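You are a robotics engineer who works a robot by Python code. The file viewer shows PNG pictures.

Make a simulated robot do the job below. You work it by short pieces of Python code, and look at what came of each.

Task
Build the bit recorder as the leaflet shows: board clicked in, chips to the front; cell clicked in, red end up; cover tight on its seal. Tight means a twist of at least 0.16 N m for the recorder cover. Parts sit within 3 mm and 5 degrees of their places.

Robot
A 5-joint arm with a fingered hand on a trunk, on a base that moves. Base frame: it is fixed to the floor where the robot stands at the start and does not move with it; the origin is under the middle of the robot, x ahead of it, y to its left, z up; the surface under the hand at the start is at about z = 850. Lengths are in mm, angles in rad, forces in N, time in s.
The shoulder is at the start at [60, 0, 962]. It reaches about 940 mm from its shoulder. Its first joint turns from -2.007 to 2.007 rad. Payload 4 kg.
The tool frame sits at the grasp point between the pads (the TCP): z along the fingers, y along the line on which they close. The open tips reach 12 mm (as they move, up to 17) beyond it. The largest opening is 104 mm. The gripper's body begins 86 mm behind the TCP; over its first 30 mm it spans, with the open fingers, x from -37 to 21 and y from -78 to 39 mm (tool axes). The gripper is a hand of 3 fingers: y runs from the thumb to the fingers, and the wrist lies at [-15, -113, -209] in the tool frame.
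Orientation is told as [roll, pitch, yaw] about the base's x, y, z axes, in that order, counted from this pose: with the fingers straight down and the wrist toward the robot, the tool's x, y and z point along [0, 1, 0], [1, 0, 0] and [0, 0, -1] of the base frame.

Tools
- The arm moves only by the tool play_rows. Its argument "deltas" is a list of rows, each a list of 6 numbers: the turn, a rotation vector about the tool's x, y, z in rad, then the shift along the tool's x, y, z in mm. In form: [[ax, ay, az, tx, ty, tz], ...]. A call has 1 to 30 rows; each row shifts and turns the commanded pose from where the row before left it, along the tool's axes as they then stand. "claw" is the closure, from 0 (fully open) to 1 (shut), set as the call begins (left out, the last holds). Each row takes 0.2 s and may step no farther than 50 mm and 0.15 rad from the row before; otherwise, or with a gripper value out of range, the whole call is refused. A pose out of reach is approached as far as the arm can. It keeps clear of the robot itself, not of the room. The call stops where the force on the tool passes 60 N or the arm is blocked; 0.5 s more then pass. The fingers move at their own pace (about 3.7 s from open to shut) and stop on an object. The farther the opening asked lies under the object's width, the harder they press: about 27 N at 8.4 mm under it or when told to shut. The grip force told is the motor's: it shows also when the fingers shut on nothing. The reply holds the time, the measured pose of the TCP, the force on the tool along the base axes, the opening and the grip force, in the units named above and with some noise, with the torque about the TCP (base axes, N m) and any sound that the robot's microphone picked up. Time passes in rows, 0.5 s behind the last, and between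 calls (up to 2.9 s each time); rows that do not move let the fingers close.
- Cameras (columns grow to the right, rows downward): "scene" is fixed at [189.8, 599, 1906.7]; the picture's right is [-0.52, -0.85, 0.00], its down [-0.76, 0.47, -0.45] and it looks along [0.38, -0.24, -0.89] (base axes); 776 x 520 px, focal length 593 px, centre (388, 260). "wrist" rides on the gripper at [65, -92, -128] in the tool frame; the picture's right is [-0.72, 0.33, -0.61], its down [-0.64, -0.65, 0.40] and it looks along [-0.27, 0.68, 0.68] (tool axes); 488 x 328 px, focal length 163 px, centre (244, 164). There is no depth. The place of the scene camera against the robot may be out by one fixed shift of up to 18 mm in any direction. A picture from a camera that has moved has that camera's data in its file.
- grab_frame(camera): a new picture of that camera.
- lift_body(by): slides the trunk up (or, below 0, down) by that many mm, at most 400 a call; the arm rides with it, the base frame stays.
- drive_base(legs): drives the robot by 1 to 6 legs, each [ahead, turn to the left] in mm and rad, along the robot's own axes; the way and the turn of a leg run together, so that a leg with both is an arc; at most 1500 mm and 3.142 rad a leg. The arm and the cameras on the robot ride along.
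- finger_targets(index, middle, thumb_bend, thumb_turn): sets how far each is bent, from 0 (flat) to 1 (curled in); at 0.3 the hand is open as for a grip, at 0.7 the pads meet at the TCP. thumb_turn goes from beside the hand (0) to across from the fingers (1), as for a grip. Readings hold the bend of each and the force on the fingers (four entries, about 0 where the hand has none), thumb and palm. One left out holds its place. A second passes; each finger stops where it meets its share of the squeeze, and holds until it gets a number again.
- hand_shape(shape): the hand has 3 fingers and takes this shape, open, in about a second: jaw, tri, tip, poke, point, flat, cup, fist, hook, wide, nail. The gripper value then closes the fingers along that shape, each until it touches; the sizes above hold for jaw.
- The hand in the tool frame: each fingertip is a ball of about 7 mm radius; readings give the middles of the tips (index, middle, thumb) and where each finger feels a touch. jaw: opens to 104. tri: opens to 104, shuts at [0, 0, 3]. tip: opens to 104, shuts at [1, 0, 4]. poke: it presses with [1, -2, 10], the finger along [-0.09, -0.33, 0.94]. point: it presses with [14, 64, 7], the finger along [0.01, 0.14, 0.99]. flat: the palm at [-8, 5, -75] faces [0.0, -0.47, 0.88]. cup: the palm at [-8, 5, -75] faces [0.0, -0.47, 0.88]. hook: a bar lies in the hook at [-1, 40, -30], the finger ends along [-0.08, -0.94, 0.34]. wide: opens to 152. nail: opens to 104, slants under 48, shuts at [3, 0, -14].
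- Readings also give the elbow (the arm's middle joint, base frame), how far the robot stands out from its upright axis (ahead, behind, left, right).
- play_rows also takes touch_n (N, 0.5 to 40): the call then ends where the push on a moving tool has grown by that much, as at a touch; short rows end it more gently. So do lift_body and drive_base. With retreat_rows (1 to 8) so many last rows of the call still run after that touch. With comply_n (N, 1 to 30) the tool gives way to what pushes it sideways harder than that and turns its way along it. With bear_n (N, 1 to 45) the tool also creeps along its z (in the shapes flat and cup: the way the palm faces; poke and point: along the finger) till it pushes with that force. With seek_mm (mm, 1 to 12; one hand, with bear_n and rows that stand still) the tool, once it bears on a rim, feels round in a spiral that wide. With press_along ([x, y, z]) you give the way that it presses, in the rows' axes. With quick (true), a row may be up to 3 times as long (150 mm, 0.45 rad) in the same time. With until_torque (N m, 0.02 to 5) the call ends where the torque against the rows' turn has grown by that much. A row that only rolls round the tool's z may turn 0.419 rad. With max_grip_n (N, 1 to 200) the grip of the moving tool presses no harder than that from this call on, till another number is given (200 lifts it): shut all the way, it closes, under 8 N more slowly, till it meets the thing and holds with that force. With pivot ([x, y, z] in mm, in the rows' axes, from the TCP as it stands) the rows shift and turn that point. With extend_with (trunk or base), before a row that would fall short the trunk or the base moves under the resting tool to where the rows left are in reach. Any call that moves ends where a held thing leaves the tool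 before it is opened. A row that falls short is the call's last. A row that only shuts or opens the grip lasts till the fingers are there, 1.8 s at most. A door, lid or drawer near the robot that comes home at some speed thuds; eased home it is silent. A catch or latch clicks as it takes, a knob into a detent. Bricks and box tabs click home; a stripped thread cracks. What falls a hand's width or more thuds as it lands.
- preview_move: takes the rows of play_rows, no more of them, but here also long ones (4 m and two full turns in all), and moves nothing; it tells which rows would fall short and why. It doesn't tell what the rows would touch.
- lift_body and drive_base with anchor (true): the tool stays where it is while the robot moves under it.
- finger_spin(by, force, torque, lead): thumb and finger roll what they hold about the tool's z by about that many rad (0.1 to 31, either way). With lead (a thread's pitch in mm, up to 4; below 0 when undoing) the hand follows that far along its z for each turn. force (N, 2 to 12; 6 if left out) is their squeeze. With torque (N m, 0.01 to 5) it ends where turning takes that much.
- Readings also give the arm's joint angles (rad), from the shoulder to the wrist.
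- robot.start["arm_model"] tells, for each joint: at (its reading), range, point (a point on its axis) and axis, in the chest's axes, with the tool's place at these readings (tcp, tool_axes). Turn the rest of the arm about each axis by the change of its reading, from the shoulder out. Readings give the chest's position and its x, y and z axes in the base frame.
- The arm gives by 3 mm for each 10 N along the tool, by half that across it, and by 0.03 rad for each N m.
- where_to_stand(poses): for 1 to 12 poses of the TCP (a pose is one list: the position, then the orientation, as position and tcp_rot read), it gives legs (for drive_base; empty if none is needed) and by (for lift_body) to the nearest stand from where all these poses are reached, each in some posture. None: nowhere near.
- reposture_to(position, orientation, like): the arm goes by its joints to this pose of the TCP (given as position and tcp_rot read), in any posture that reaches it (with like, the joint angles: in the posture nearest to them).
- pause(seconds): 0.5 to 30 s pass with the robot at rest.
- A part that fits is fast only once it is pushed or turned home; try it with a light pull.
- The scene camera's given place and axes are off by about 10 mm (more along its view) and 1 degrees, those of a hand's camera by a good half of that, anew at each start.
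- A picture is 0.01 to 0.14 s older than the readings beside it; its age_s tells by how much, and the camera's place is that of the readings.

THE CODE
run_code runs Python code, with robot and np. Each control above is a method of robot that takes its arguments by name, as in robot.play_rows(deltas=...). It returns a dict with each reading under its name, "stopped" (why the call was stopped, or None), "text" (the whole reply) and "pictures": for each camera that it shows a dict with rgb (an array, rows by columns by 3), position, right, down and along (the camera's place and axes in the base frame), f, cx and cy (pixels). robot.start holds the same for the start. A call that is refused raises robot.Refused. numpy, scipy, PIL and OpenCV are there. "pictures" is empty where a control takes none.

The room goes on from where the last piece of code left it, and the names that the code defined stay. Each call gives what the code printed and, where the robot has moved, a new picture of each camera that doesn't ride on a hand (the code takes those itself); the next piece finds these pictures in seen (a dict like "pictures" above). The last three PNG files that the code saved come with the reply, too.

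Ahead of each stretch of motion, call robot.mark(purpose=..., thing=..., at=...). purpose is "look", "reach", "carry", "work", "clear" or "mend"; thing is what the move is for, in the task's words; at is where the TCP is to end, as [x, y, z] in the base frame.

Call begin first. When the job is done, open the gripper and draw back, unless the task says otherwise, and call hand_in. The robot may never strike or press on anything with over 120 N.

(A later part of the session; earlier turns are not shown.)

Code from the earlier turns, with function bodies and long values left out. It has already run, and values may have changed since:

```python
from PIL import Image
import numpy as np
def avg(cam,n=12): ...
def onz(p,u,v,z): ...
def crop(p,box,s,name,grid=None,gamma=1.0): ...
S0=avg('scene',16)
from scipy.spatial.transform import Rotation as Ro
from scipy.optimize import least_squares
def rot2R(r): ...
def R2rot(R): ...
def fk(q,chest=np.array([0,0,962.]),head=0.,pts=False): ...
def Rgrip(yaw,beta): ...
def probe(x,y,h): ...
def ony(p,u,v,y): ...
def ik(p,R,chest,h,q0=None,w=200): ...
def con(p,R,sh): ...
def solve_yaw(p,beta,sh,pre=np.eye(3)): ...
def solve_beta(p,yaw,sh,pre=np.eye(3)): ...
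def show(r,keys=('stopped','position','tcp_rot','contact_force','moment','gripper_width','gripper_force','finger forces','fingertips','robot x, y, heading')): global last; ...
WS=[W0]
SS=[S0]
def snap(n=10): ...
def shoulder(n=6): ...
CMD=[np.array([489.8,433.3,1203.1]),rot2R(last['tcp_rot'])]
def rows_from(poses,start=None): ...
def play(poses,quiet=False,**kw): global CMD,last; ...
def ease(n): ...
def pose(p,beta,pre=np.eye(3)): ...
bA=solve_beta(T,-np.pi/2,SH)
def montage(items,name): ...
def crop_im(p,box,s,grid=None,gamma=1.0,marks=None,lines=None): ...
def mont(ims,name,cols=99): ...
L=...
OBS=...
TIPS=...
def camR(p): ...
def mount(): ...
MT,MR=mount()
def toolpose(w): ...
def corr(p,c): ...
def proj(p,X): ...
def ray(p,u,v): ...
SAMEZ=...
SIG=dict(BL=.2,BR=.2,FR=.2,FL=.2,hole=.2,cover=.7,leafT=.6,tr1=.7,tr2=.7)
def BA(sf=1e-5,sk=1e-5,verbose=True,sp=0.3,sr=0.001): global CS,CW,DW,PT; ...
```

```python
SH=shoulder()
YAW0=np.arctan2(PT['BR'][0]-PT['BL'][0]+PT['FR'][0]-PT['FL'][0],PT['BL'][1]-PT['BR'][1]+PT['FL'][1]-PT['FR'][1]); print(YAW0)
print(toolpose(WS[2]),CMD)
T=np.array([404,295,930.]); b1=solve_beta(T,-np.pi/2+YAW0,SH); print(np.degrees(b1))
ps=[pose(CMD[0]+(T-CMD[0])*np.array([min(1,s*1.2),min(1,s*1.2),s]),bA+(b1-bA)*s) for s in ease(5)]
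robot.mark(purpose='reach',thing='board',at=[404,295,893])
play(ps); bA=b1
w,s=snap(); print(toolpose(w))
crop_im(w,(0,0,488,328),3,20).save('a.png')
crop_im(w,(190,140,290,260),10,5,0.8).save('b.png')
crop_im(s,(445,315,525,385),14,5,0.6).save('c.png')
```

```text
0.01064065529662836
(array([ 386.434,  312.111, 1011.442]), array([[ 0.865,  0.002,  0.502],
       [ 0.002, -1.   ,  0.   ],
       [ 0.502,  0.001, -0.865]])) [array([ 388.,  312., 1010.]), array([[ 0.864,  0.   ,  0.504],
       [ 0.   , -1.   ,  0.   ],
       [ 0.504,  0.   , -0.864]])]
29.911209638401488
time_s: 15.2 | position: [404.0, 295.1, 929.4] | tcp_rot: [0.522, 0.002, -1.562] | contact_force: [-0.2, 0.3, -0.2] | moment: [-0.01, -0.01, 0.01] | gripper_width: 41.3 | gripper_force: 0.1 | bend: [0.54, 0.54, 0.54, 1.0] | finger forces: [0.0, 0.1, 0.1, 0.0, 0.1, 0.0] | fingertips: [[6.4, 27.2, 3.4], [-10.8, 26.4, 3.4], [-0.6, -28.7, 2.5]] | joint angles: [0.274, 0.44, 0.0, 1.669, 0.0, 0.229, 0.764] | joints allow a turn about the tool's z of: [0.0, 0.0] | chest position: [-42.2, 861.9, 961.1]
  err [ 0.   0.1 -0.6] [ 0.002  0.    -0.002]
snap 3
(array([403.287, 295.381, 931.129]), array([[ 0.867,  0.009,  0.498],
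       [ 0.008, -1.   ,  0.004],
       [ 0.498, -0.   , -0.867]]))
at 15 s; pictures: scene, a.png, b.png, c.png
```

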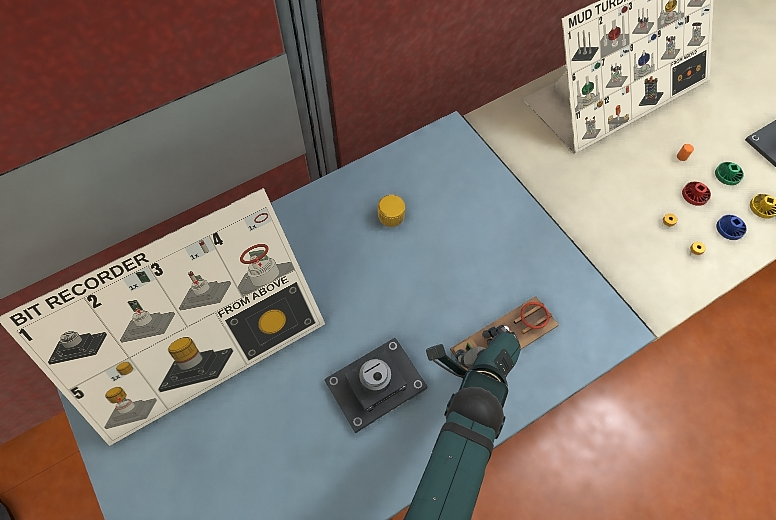

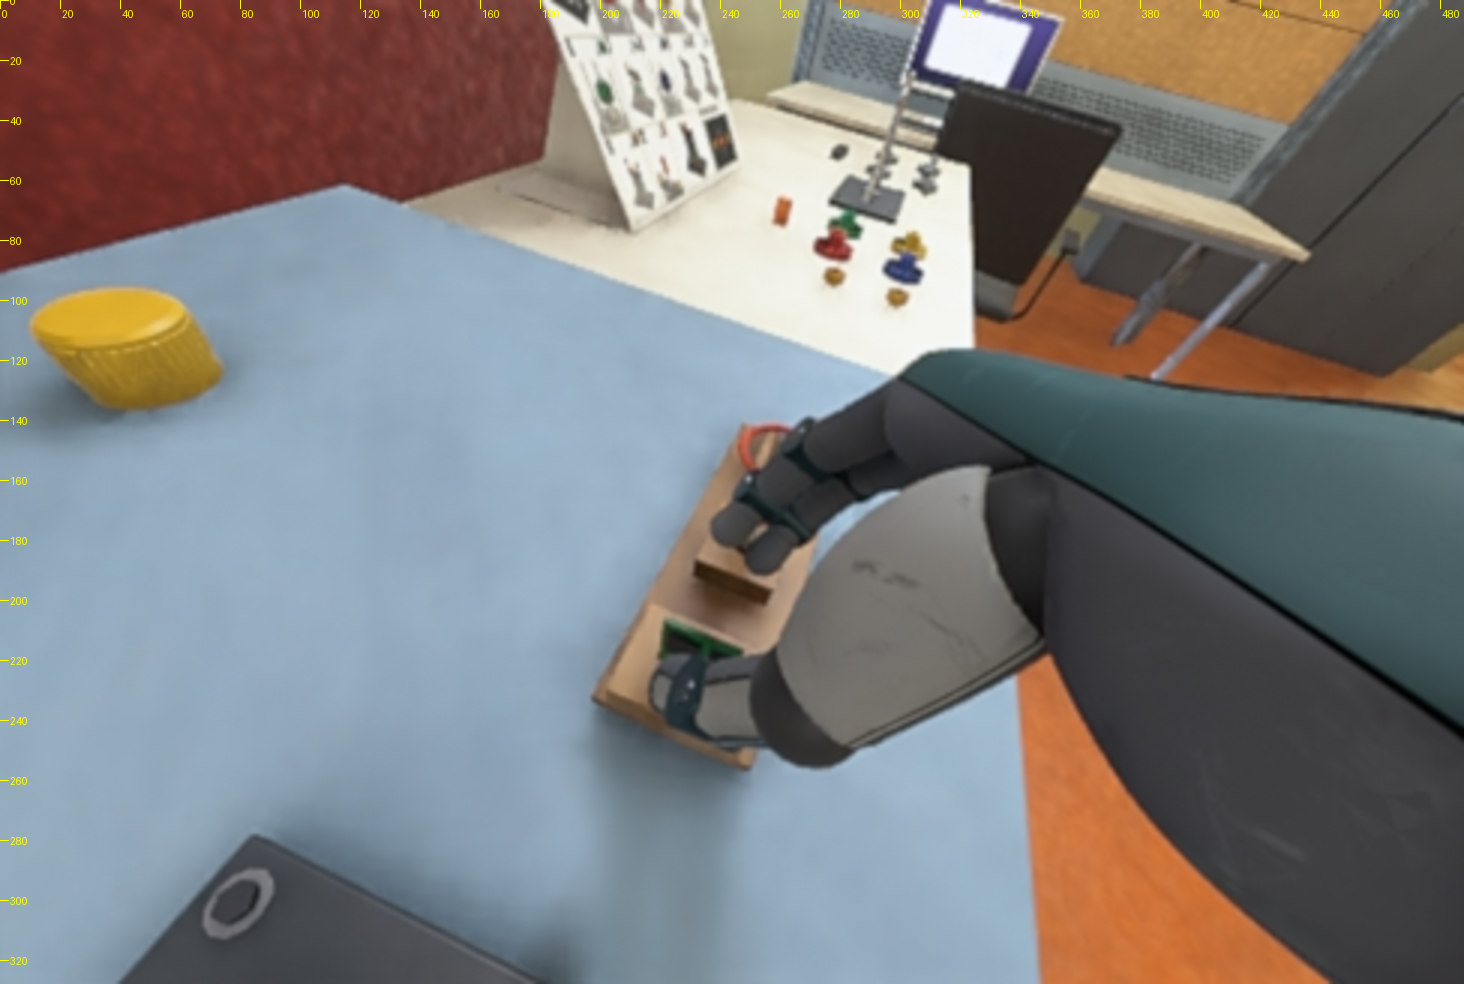

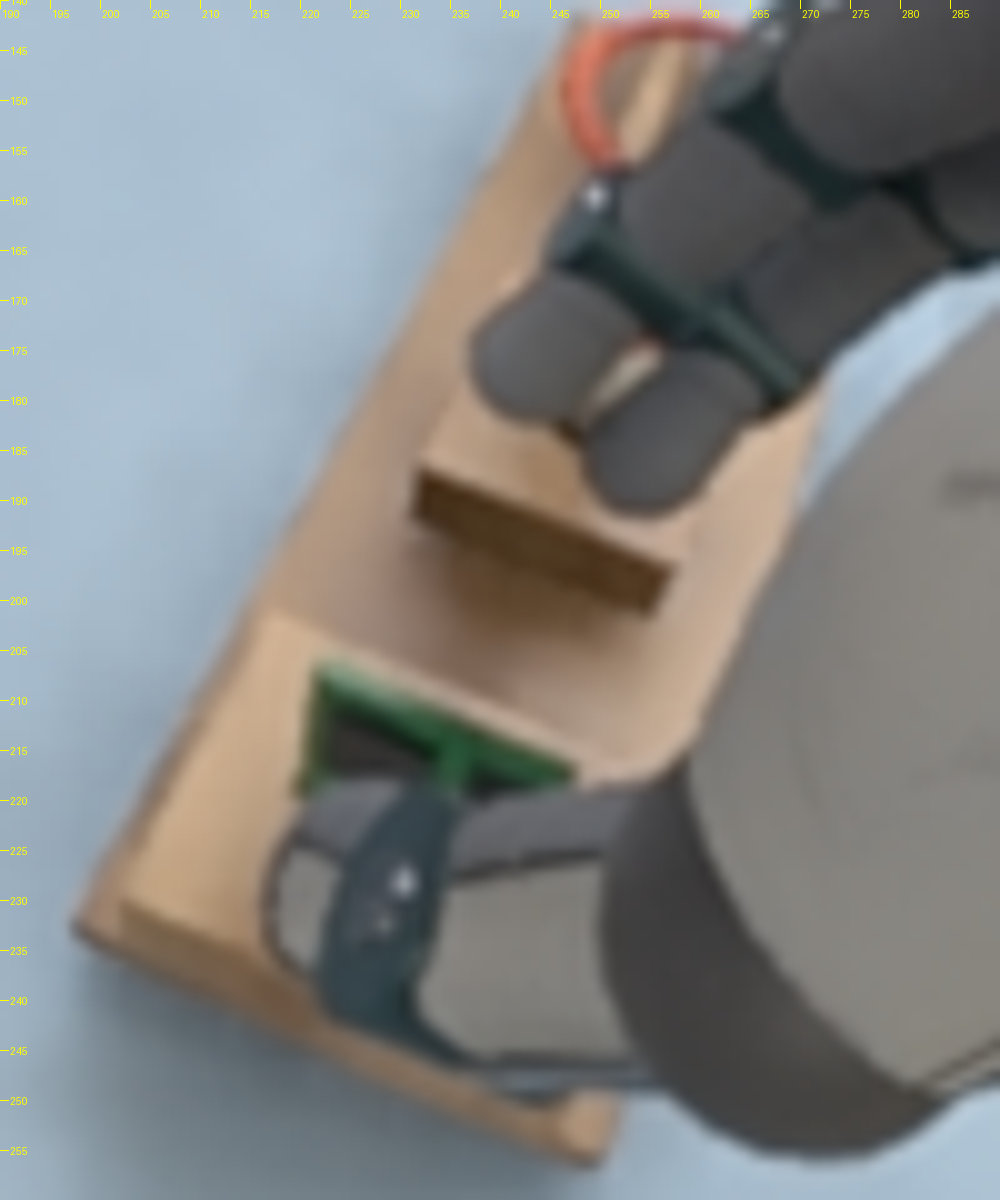

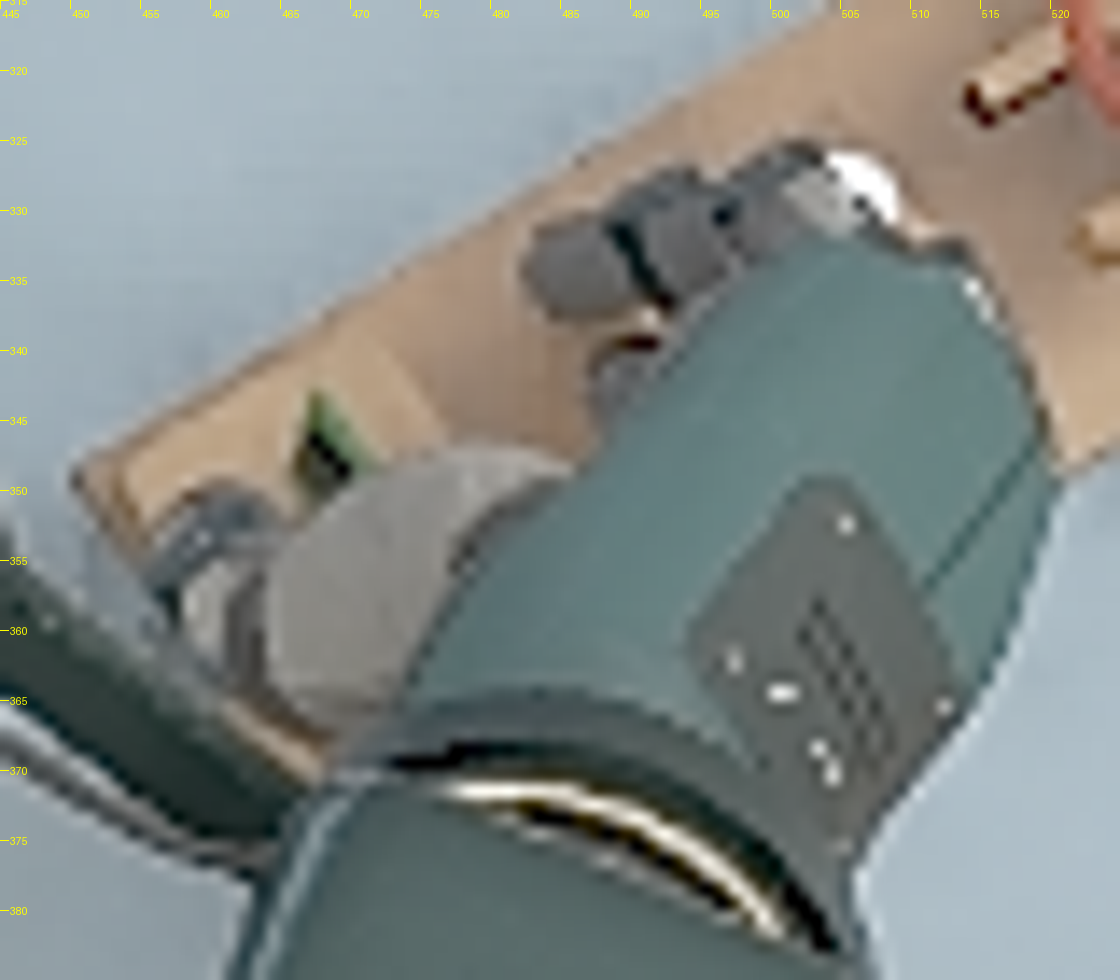

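```python
OBS['S']['btm']=(477.8,356.4)
OBS[3]=dict(btp=(221.7,206.3),btm=(247.9,216.5),bbp=(219.7,219.8),cb1=(231.7,186.7),cb2=(257.8,196.7),bb1=(202.3,229.7),tr2=(249.5,257.0),tr1=(196.8,233.8),BR=(79.5,301.0),pcBR=(84.7,277.7),cover=(36.5,105.8),tabB=(115,61.3),y1=(278.1,92.3),y2=(299.3,99.2),org=(260.9,70.4))
TIPS+=[('S',3,0,(485.9,334.2),.5),('S',3,2,(461.3,353),1.)]
SAMEZ+=[('btp','btm'),('bbp','bb1')]
MT,MR=mount();BA()
for w in WS:
    l=w['reading'];c=np.array(l['chest position']);h=np.arctan2(l['chest axes'][0][1],l['chest axes'][0][0])
    print(l['position'],toolpose(w)[0],fk(l['joint angles'],c,h)[0])
```

```text
cost 25.76880282970281 107
CS [-0.124  6.712  8.047  0.016 -0.003 -0.006 -0.     0.   ] [3.447 3.328 1.681 0.003 0.003 0.002 0.    0.   ]
CW [ 0.067  0.215 15.893  0.002  0.007 -0.007  0.     0.   ] [0.606 0.571 1.541 0.002 0.002 0.002 0.    0.   ]
[('S', 'bbp', [0.7, 1.2]), ('S', 'cover', [-0.7, 0.5]), ('W0', 'tip0', [1.2, -0.3]), ('W0', 'tip1', [-1.0, -0.8]), ('W2', 'tip1', [-0.3, 0.9]), ('S0', 'tip2', [-0.2, -0.8]), ('S0', 'tip1', [-0.9, 0.7]), ('S2', 'tip2', [0.6, 0.9]), ('S3', 'tip2', [-0.3, 0.8])]
BL [494.7 527.6 861.7] [0.7 0.8 1.8]
BR [496.1 403.3 861.7] [0.7 0.8 1.8]
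FL [410.7 526.7 861.6] [0.7 0.9 1.8]
FR [411.8 402.6 861.6] [0.6 0.9 1.8]
bb1 [432.9 313.1 868.3] [0.8 1.3 3.2]
bb2 [377.4 312.6 868.3] [0.7 1.3 3.2]
bbp [419.9 294.6 868.3] [0.8 1.5 3.2]
btm [390.5 294.8 904.8] [0.6 1.4 2.7]
btp [419.7 295.9 904.8] [0.7 1.3 2.7]
cb1 [424.9 243.9 870.4] [0.7 1.5 2.5]
cb2 [386.  243.6 870.4] [0.6 1.5 2.5]
cell [405.8 224.1 904.3] [0.9 2.  3.6]
cover [741.3 256.3 888.2] [1.2 1.1 1.8]
hole [445.2 465.  922.5] [0.6 0.9 2.3]
leafB [599.4 487.8 858.2] [ 4.5  1.7 12.6]
leafT [ 756.3  488.9 1109.9] [3.4 1.2 3.5]
org [ 551.5 -394.6  838.3] [1.9 4.6 3.6]
pcBR [509.1 390.5 857.8] [1.  0.9 2.2]
slotL [462.3 480.6 922.5] [0.8 1.  2.3]
slotR [462.6 449.7 922.5] [0.8 1.  2.3]
tabB [908.8 -21.  849.3] [1.9 1.7 2.1]
tabF [259.  -26.4 849.3] [1.2 2.  2.2]
tr1 [439.8 314.  849.3] [0.8 1.2 2.2]
tr2 [370.2 313.2 849.3] [0.8 1.2 2.2]
trfar [441.6 114.2 853.9] [1.2 2.5 3.8]
y1 [ 440.7 -248.4  829.3] [1.5 3.6 3.3]
y2 [ 360.  -247.1  830.9] [1.4 3.5 3.3]
[683.9, 14.3, 1203.4] [ 682.64    13.384 1202.6  ] [ 683.297   13.993 1203.259]
[489.6, 432.5, 1203.1] [ 489.329  434.053 1202.221] [ 489.247  433.084 1203.102]
[387.0, 313.0, 1010.9] [ 386.613  312.179 1011.01 ] [ 387.076  311.374 1010.17 ]
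[404.0, 295.1, 929.4] [403.464 295.451 930.697] [403.315 295.456 928.423]
at 15 s; pictures: none, as the robot has not moved
```

```python
SH=shoulder()
T=np.array([405.3,293.6,896.3]); b1=solve_beta(T,-np.pi/2+YAW0,SH); print(np.degrees(b1))
ps=[pose(CMD[0]+(T-CMD[0])*s,bA+(b1-bA)*s) for s in ease(4)]
robot.mark(purpose='reach',thing='board',at=T.tolist())
play(ps,claw=0.8); bA=b1
w,s=snap(); print(toolpose(w))
wc=corr(w,CW); sc=corr(s,CS)
def tips(w):
    p,R=toolpose(w); return p+np.array(w['reading']['fingertips'])@R.T
M=np.vstack([tips(w),PT['btp'],PT['btm'],PT['bbp']])
crop_im(w,(190,140,290,260),10,5,0.8,proj(wc,M)).save('b.png')
crop_im(s,(445,315,525,385),14,5,0.6,proj(sc,M)).save('c.png')
```

```text
29.940382603041428
time_s: 16.4 | position: [404.1, 292.9, 896.7] | tcp_rot: [0.522, 0.001, -1.562] | contact_force: [0.8, -0.3, 1.0] | moment: [-0.03, 0.03, 0.0] | gripper_width: 21.4 | gripper_force: 0.1 | bend: [0.62, 0.62, 0.62, 1.0] | finger forces: [0.0, 0.0, 0.0, 0.0, 0.1, 0.0] | fingertips: [[6.1, 18.1, 3.9], [-10.6, 18.2, 3.6], [0.6, -17.6, 2.8]] | joint angles: [0.276, 0.489, 0.0, 1.693, 0.0, 0.154, 0.764] | joints allow a turn about the tool's z of: [0.0, 0.0] | chest position: [-42.3, 861.9, 961.2]
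  err [-1.2 -0.7  0.4] [ 0.001  0.001 -0.002]
snap 4
(array([403.563, 292.432, 898.192]), array([[ 0.866,  0.008,  0.499],
       [ 0.006, -1.   ,  0.006],
       [ 0.499, -0.002, -0.866]]))
at 16 s; pictures: scene, b.png, c.png
```

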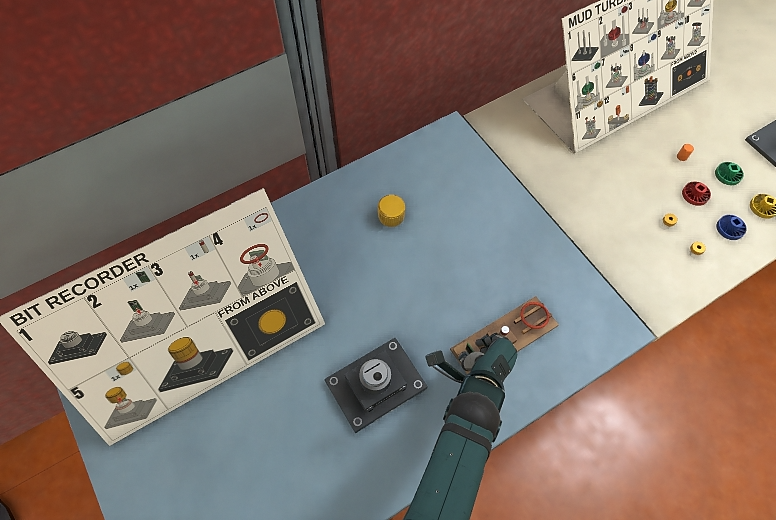

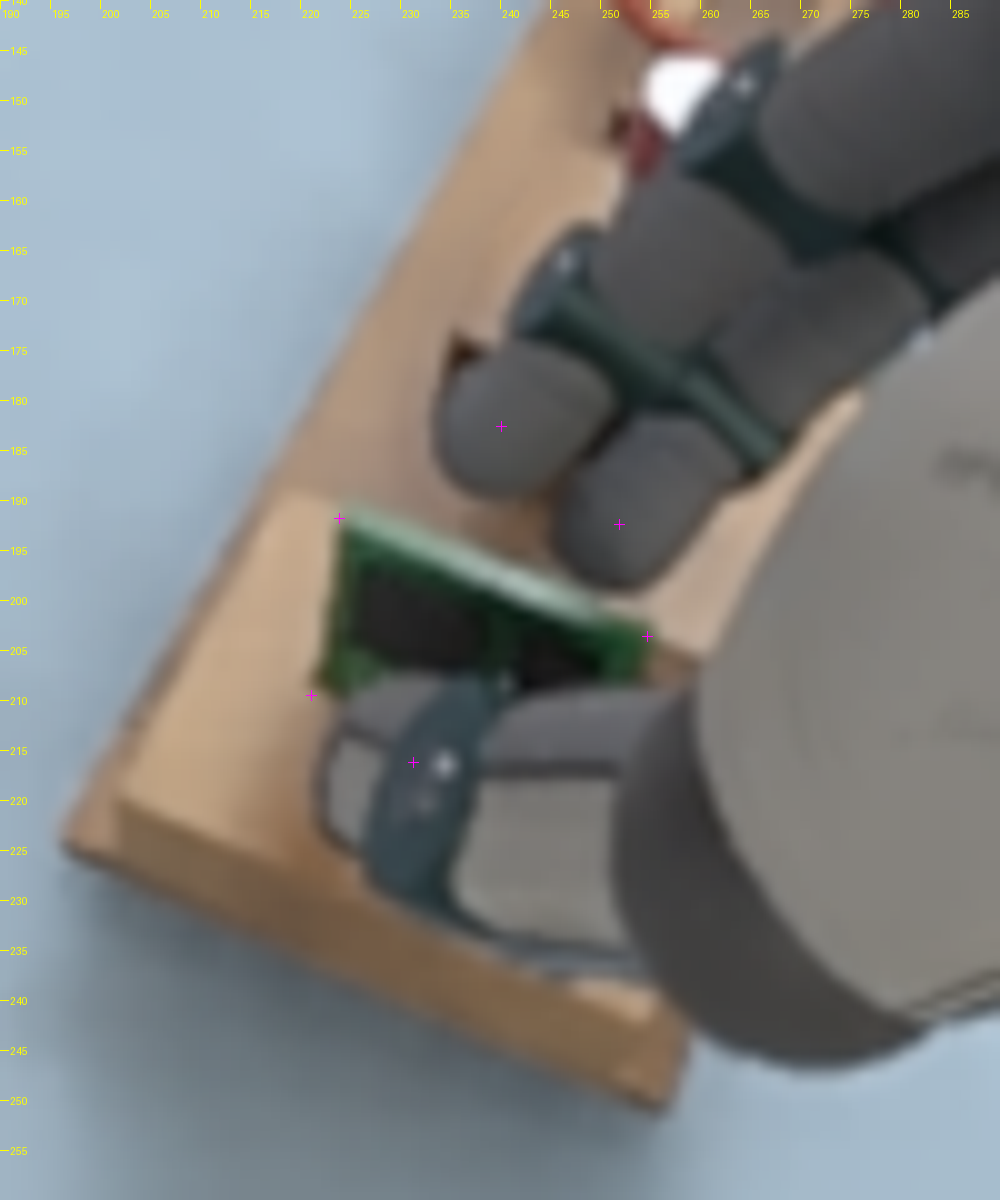

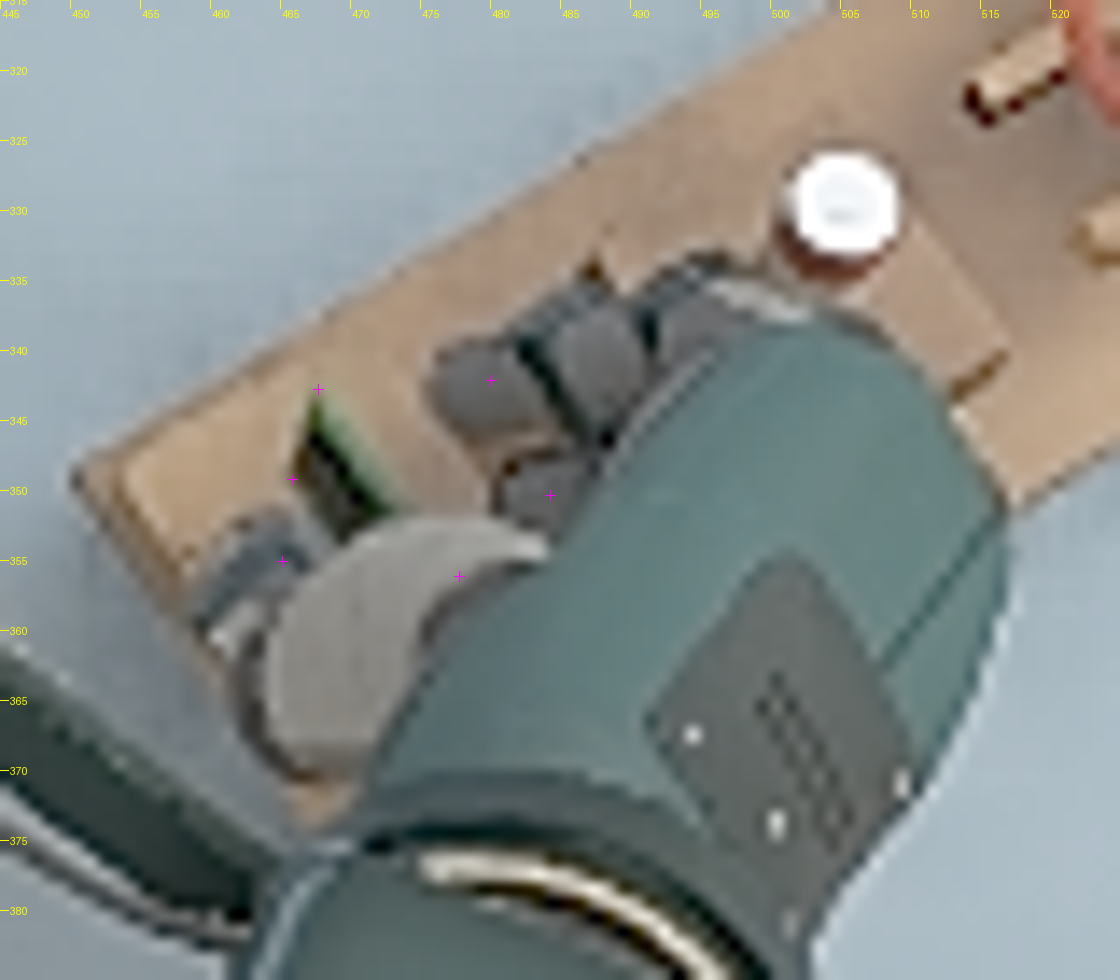

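```python
OBS[4]=dict(btp=(224.2,191.2),btm=(255.2,203.2),bbp=(221.3,209.0),bb1=(201.6,219.3),bb2=(254.7,242.3),tr1=(195.7,225.3),tr2=(256.5,251.8),cb1=(235.3,173.1))
TIPS+=[('W',4,0,(240.0,183.0),.6),('W',4,1,(251.8,192.6),.6),('S',4,0,(479.1,342.6),.5),('S',4,1,(483.9,350.7),.6)]
MT,MR=mount();BA(verbose=False)
for n in ('btp','btm','bbp','cell','slotL','slotR','hole'): print(n,PT[n])
tp,tR=toolpose(WS[4]); bc=(PT['btp']+PT['btm'])/2; print(bc-tp,DW)
d=np.array([bc[0]-tp[0],bc[1]-0.7-tp[1],0]); d=np.clip(d,-2.5,2.5)
T=CMD[0]+d; b1=solve_beta(T,-np.pi/2+YAW0,SH)
ps=[pose(T,b1)]*7; bA=b1
robot.mark(purpose='reach',thing='board',at=T.tolist())
play(ps,claw=1.0)
w,s=snap(); print(toolpose(w))
wc=corr(w,CW); sc=corr(s,CS)
M=np.vstack([tips(w),PT['btp'],PT['btm'],PT['bbp']])
crop_im(w,(190,140,290,260),10,5,0.8,proj(wc,M)).save('b.png')
crop_im(s,(445,315,525,385),14,5,0.6,proj(sc,M)).save('c.png')
```

```text
cost 29.155321660177496 131
CS [-0.832  7.275  9.179  0.017 -0.002 -0.007 -0.     0.   ] [3.299 3.198 1.554 0.003 0.003 0.002 0.    0.   ]
CW [-0.116  0.363 16.658  0.002  0.007 -0.008 -0.    -0.   ] [0.48  0.464 1.334 0.002 0.002 0.002 0.    0.   ]
btp [419.838 295.364 904.545]
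btm [390.519 294.301 904.54 ]
bbp [419.785 294.833 870.031]
cell [405.859 223.498 903.981]
slotL [462.242 479.964 921.903]
slotR [462.54  449.07  921.906]
hole [445.157 464.398 921.911]
[1.507 2.423 6.649] {0: array([-0.032, -0.025, -0.002,  0.   , -0.   ,  0.   ]), 1: array([ 0.148,  0.075, -0.045, -0.   ,  0.   , -0.001]), 2: array([-0.304, -0.168, -0.098,  0.   , -0.   ,  0.001]), 3: array([ 0.366,  0.012,  0.185,  0.   ,  0.   , -0.   ]), 4: array([-0.136,  0.165, -0.01 , -0.   , -0.   ,  0.   ])}
time_s: 18.1 | position: [406.3, 294.5, 896.9] | tcp_rot: [0.523, 0.002, -1.562] | contact_force: [0.5, 0.7, -0.4] | mean force: [0.12, 0.13, 0.12] | moment: [0.02, 0.02, -0.02] | gripper_width: 0.4 | gripper_force: 27.2 | bend: [0.7, 0.7, 0.7, 1.0] | finger forces: [17.7, 7.8, 0.0, 0.0, 26.0, 0.0] | fingertips: [[7.7, 6.2, 4.7], [-10.2, 7.3, 2.9], [1.3, -7.4, 2.8]] | touch: [[6.8, 1.9, 4.4], [-9.9, 2.9, 3.4], [1.3, -1.7, 3.2]] | joint angles: [0.272, 0.487, 0.0, 1.696, 0.0, 0.152, 0.766] | joints allow a turn about the tool's z of: [0.0, 0.0] | chest position: [-42.3, 862.0, 961.1]
  err [-0.507 -0.823  0.6  ] [ 0.002  0.004 -0.002]
snap 5
(array([404.408, 295.862, 897.368]), array([[ 0.866,  0.009,  0.5  ],
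       [ 0.007, -1.   ,  0.006],
       [ 0.5  , -0.002, -0.866]]))
at 18 s; pictures: scene, b.png, c.png
```

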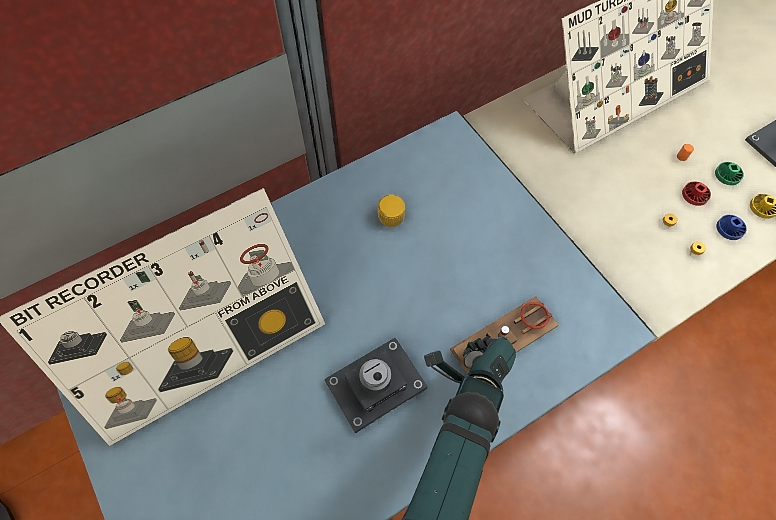

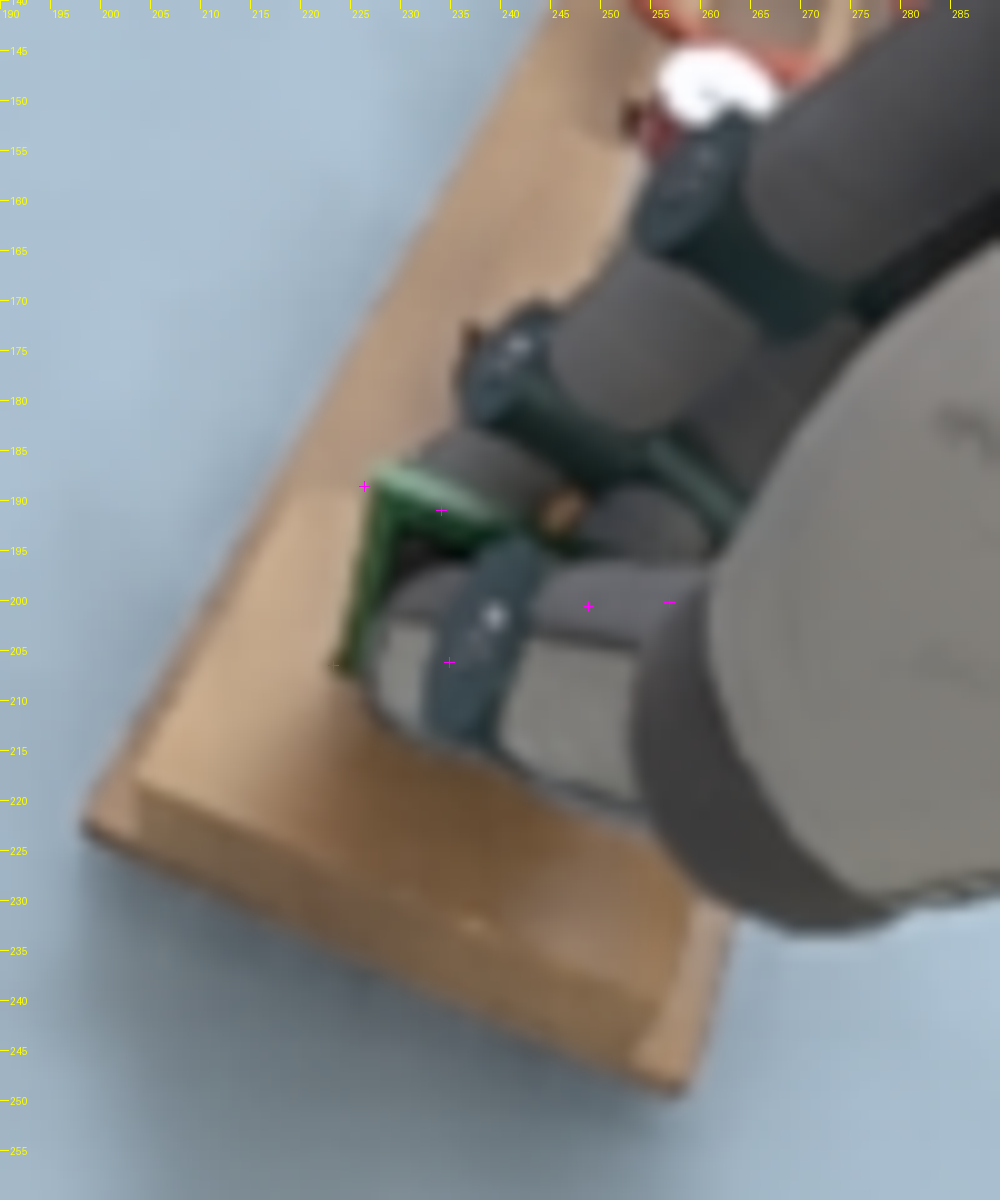

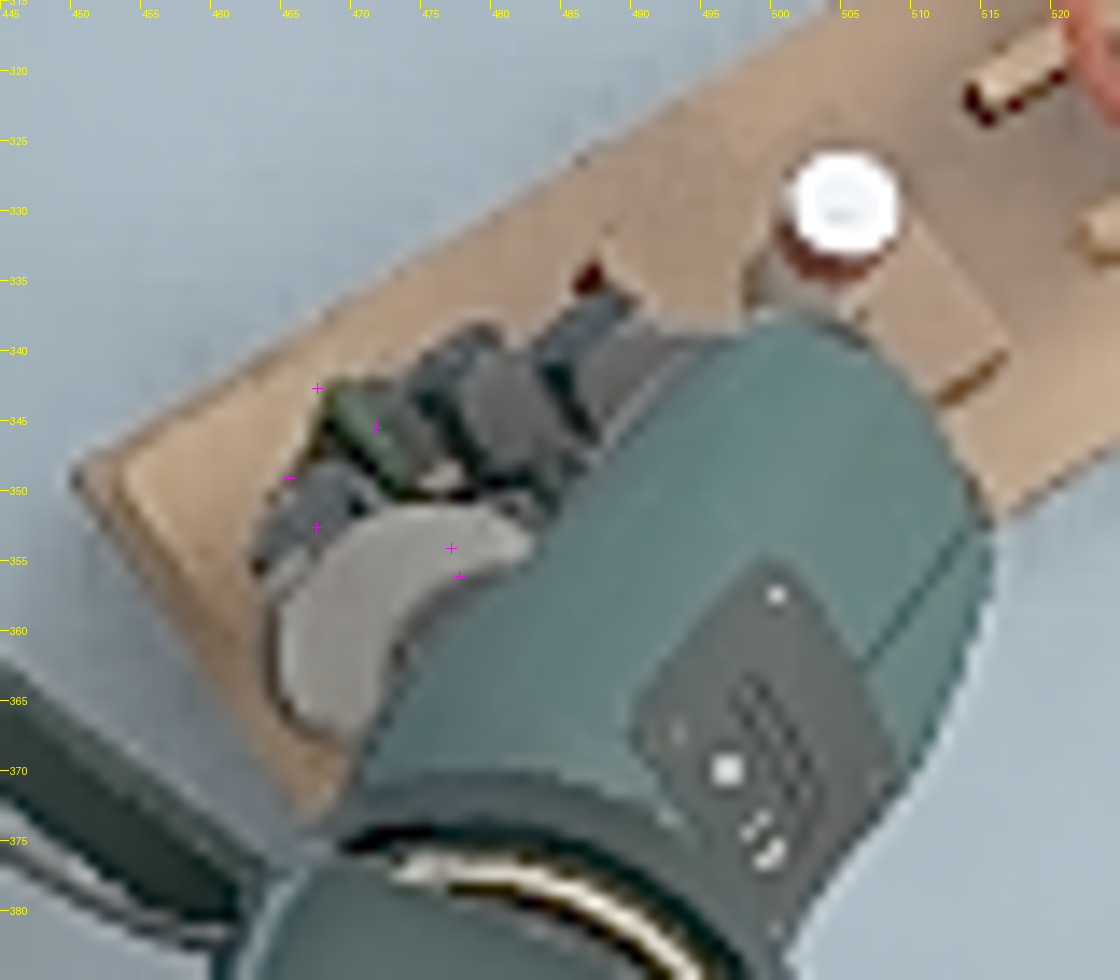

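```python
PICK=(CMD[0].copy(),CMD[1].copy())
SH=shoulder(); p0=CMD[0].copy(); T=np.array([410,405,1000.])
ps=[pose(p0+[0,0,z],bA) for z in (3,8,15,24,36,50)]
p1=p0+[0,0,50]
for t in np.arange(1,8)/7:
    sxy=t*t*(3-2*t); sz=1-(1-t)**2
    ps.append(pose(p1+(T-p1)*np.array([sxy,sxy,sz]),bA))
robot.mark(purpose='carry',thing='board',at=[462,465,950])
play(ps)
w,s=snap(); print(toolpose(w))
crop_im(w,(0,0,488,328),3,20).save('a.png')
mont([crop_im(WS[i],(210,170,270,230),12,5,0.8) for i in (5,6)],'b.png')
u,v=proj(corr(s,CS),T).astype(int)
crop_im(s,(u-35,v-35,u+35,v+35),14,5,0.6).save('c.png')
```

```text
time_s: 21.1 | position: [409.4, 404.0, 999.3] | tcp_rot: [0.526, 0.0, -1.451] | contact_force: [0.8, 0.5, 0.1] | moment: [-0.02, -0.01, -0.01] | gripper_width: 0.4 | gripper_force: 27.0 | bend: [0.7, 0.7, 0.7, 1.0] | finger forces: [17.1, 9.0, 0.0, 0.0, 26.2, 0.0] | fingertips: [[7.7, 6.2, 4.7], [-10.6, 6.2, 2.6], [1.3, -7.4, 2.8]] | touch: [[7.1, 1.3, 3.5], [-11.1, 1.9, 3.2], [1.5, -2.3, 2.9]] | joint angles: [0.162, 0.145, 0.0, 1.871, 0.0, 0.316, 0.766] | joints allow a turn about the tool's z of: [0.0, 0.0] | chest position: [-42.4, 862.1, 961.1]
  err [-0.6 -1.  -0.7] [-0.     0.001 -0.002]
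snap 6
(array([408.866, 403.861, 999.823]), array([[ 0.858,  0.121,  0.499],
       [ 0.106, -0.993,  0.06 ],
       [ 0.502,  0.002, -0.865]]))
at 21 s; pictures: scene, a.png, b.png, c.png
```

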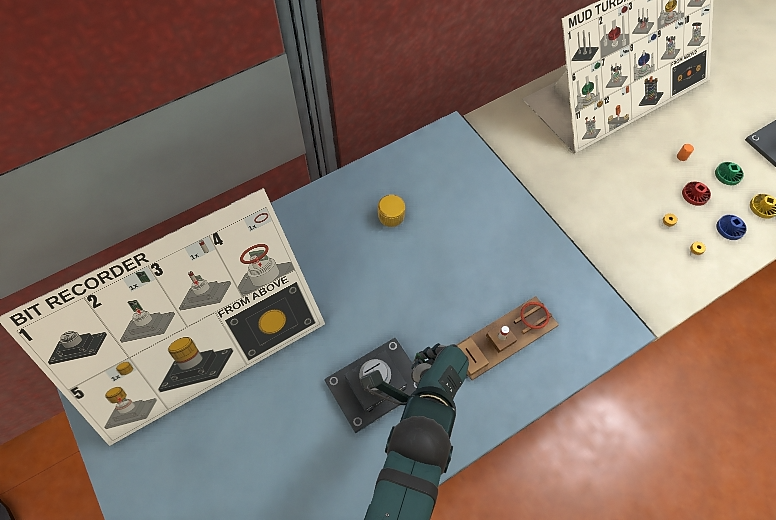

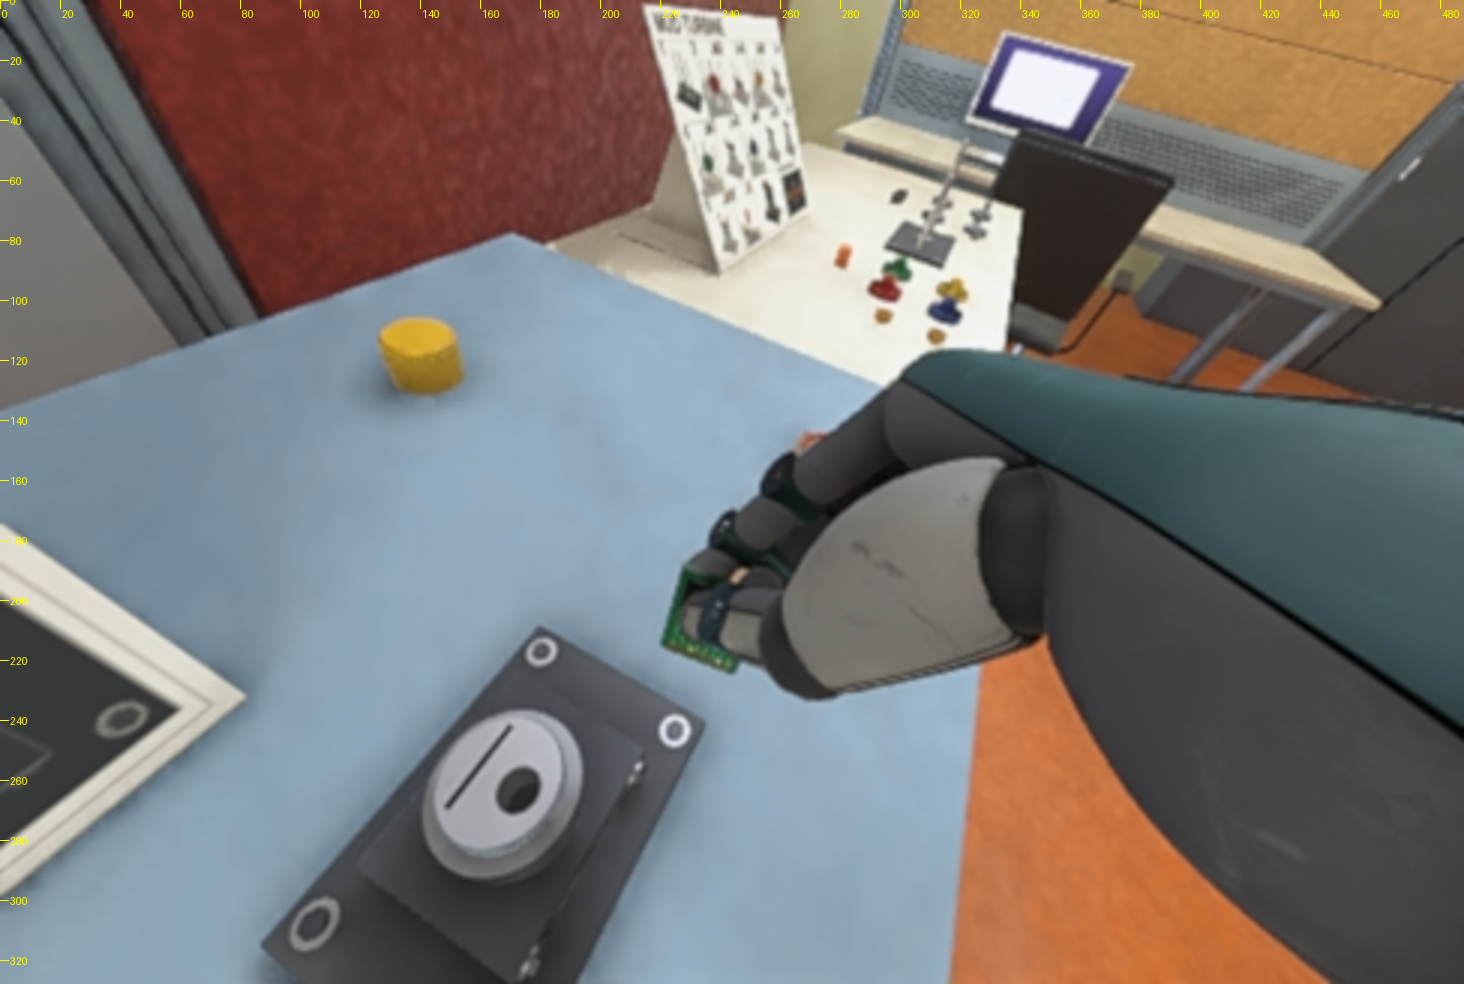

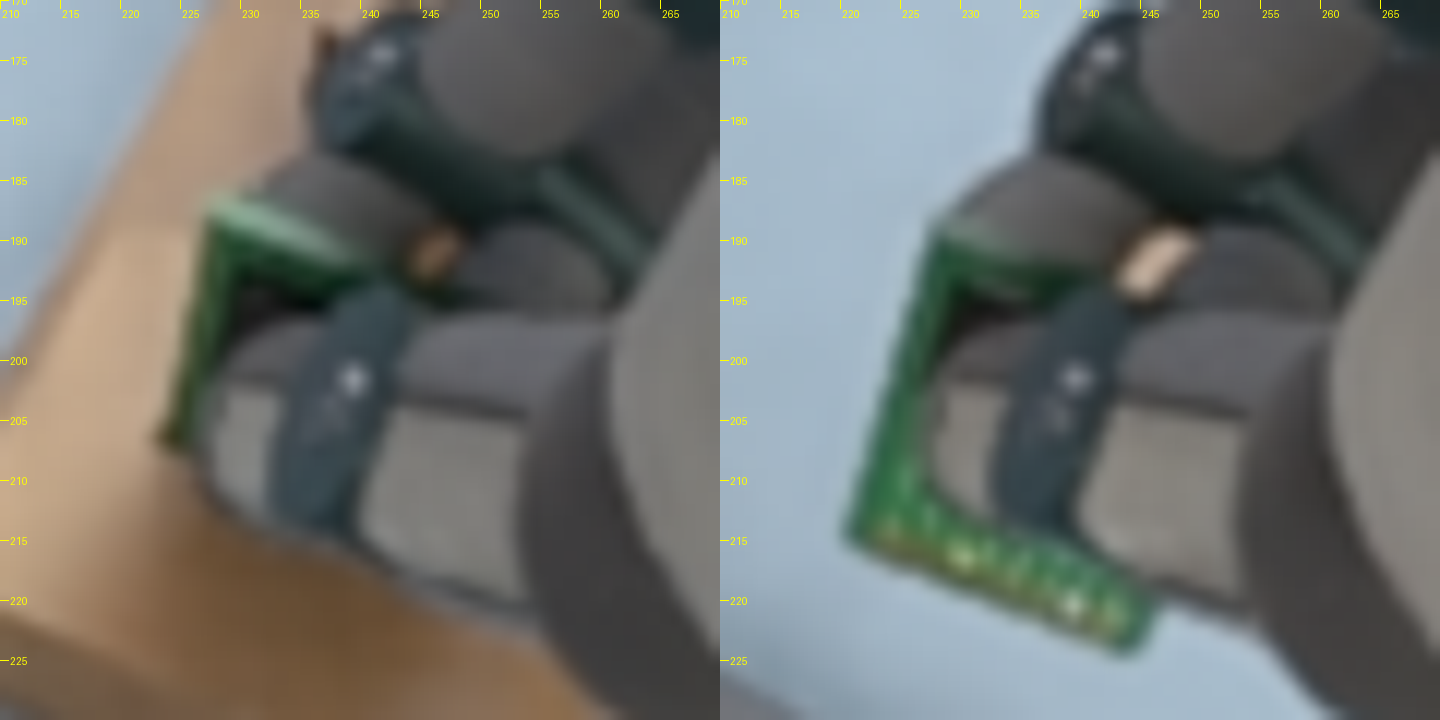

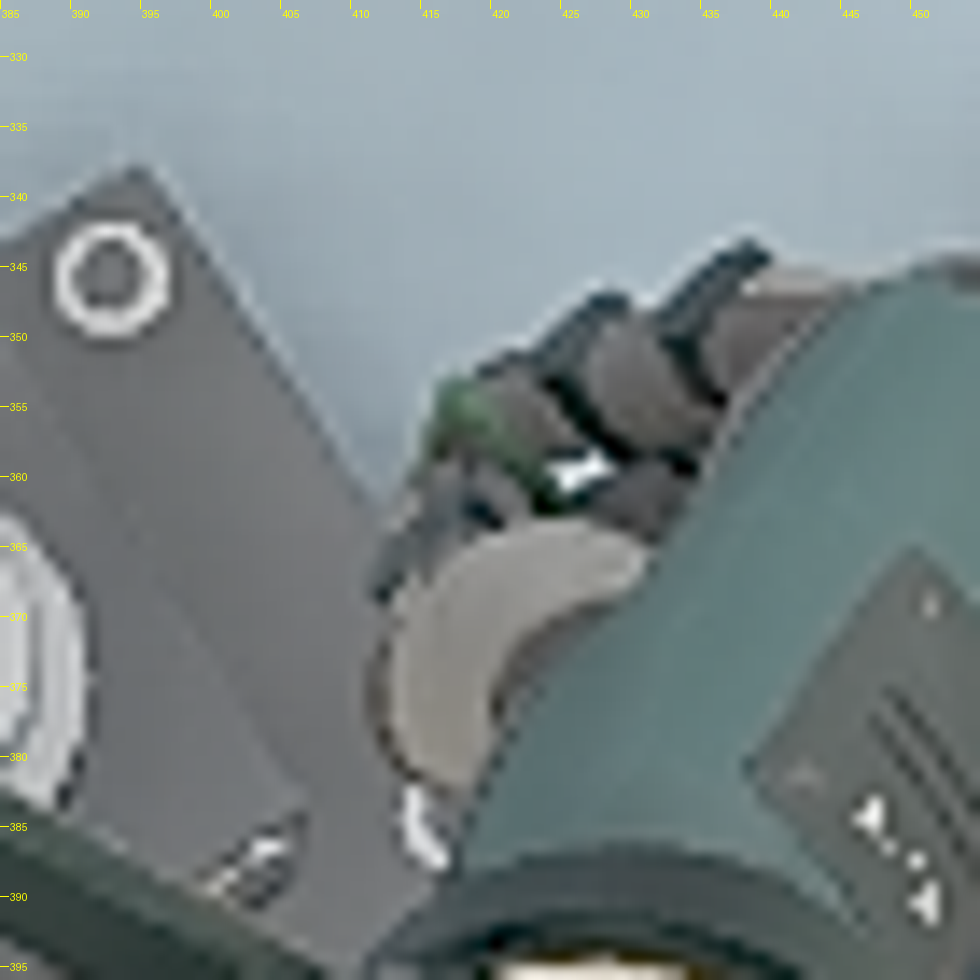

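```python
crop_im(WS[6],(130,200,245,305),11,5,0.9).save('a.png')
mont([crop_im(WS[6],(212,180,256,232),20,5,0.8),crop_im(SS[6],(455,335,495,380),14,5,0.8)],'b.png')
mont([crop_im(WS[6],(u-12,v-12,u+13,v+13),10,5) for u,v in [(105,308),(82,232),(171,78),(139,112),(294,105),(312,112),(281,85)]],'c.png',4)
```

```text
at 21 s; pictures: a.png, b.png, c.png
```

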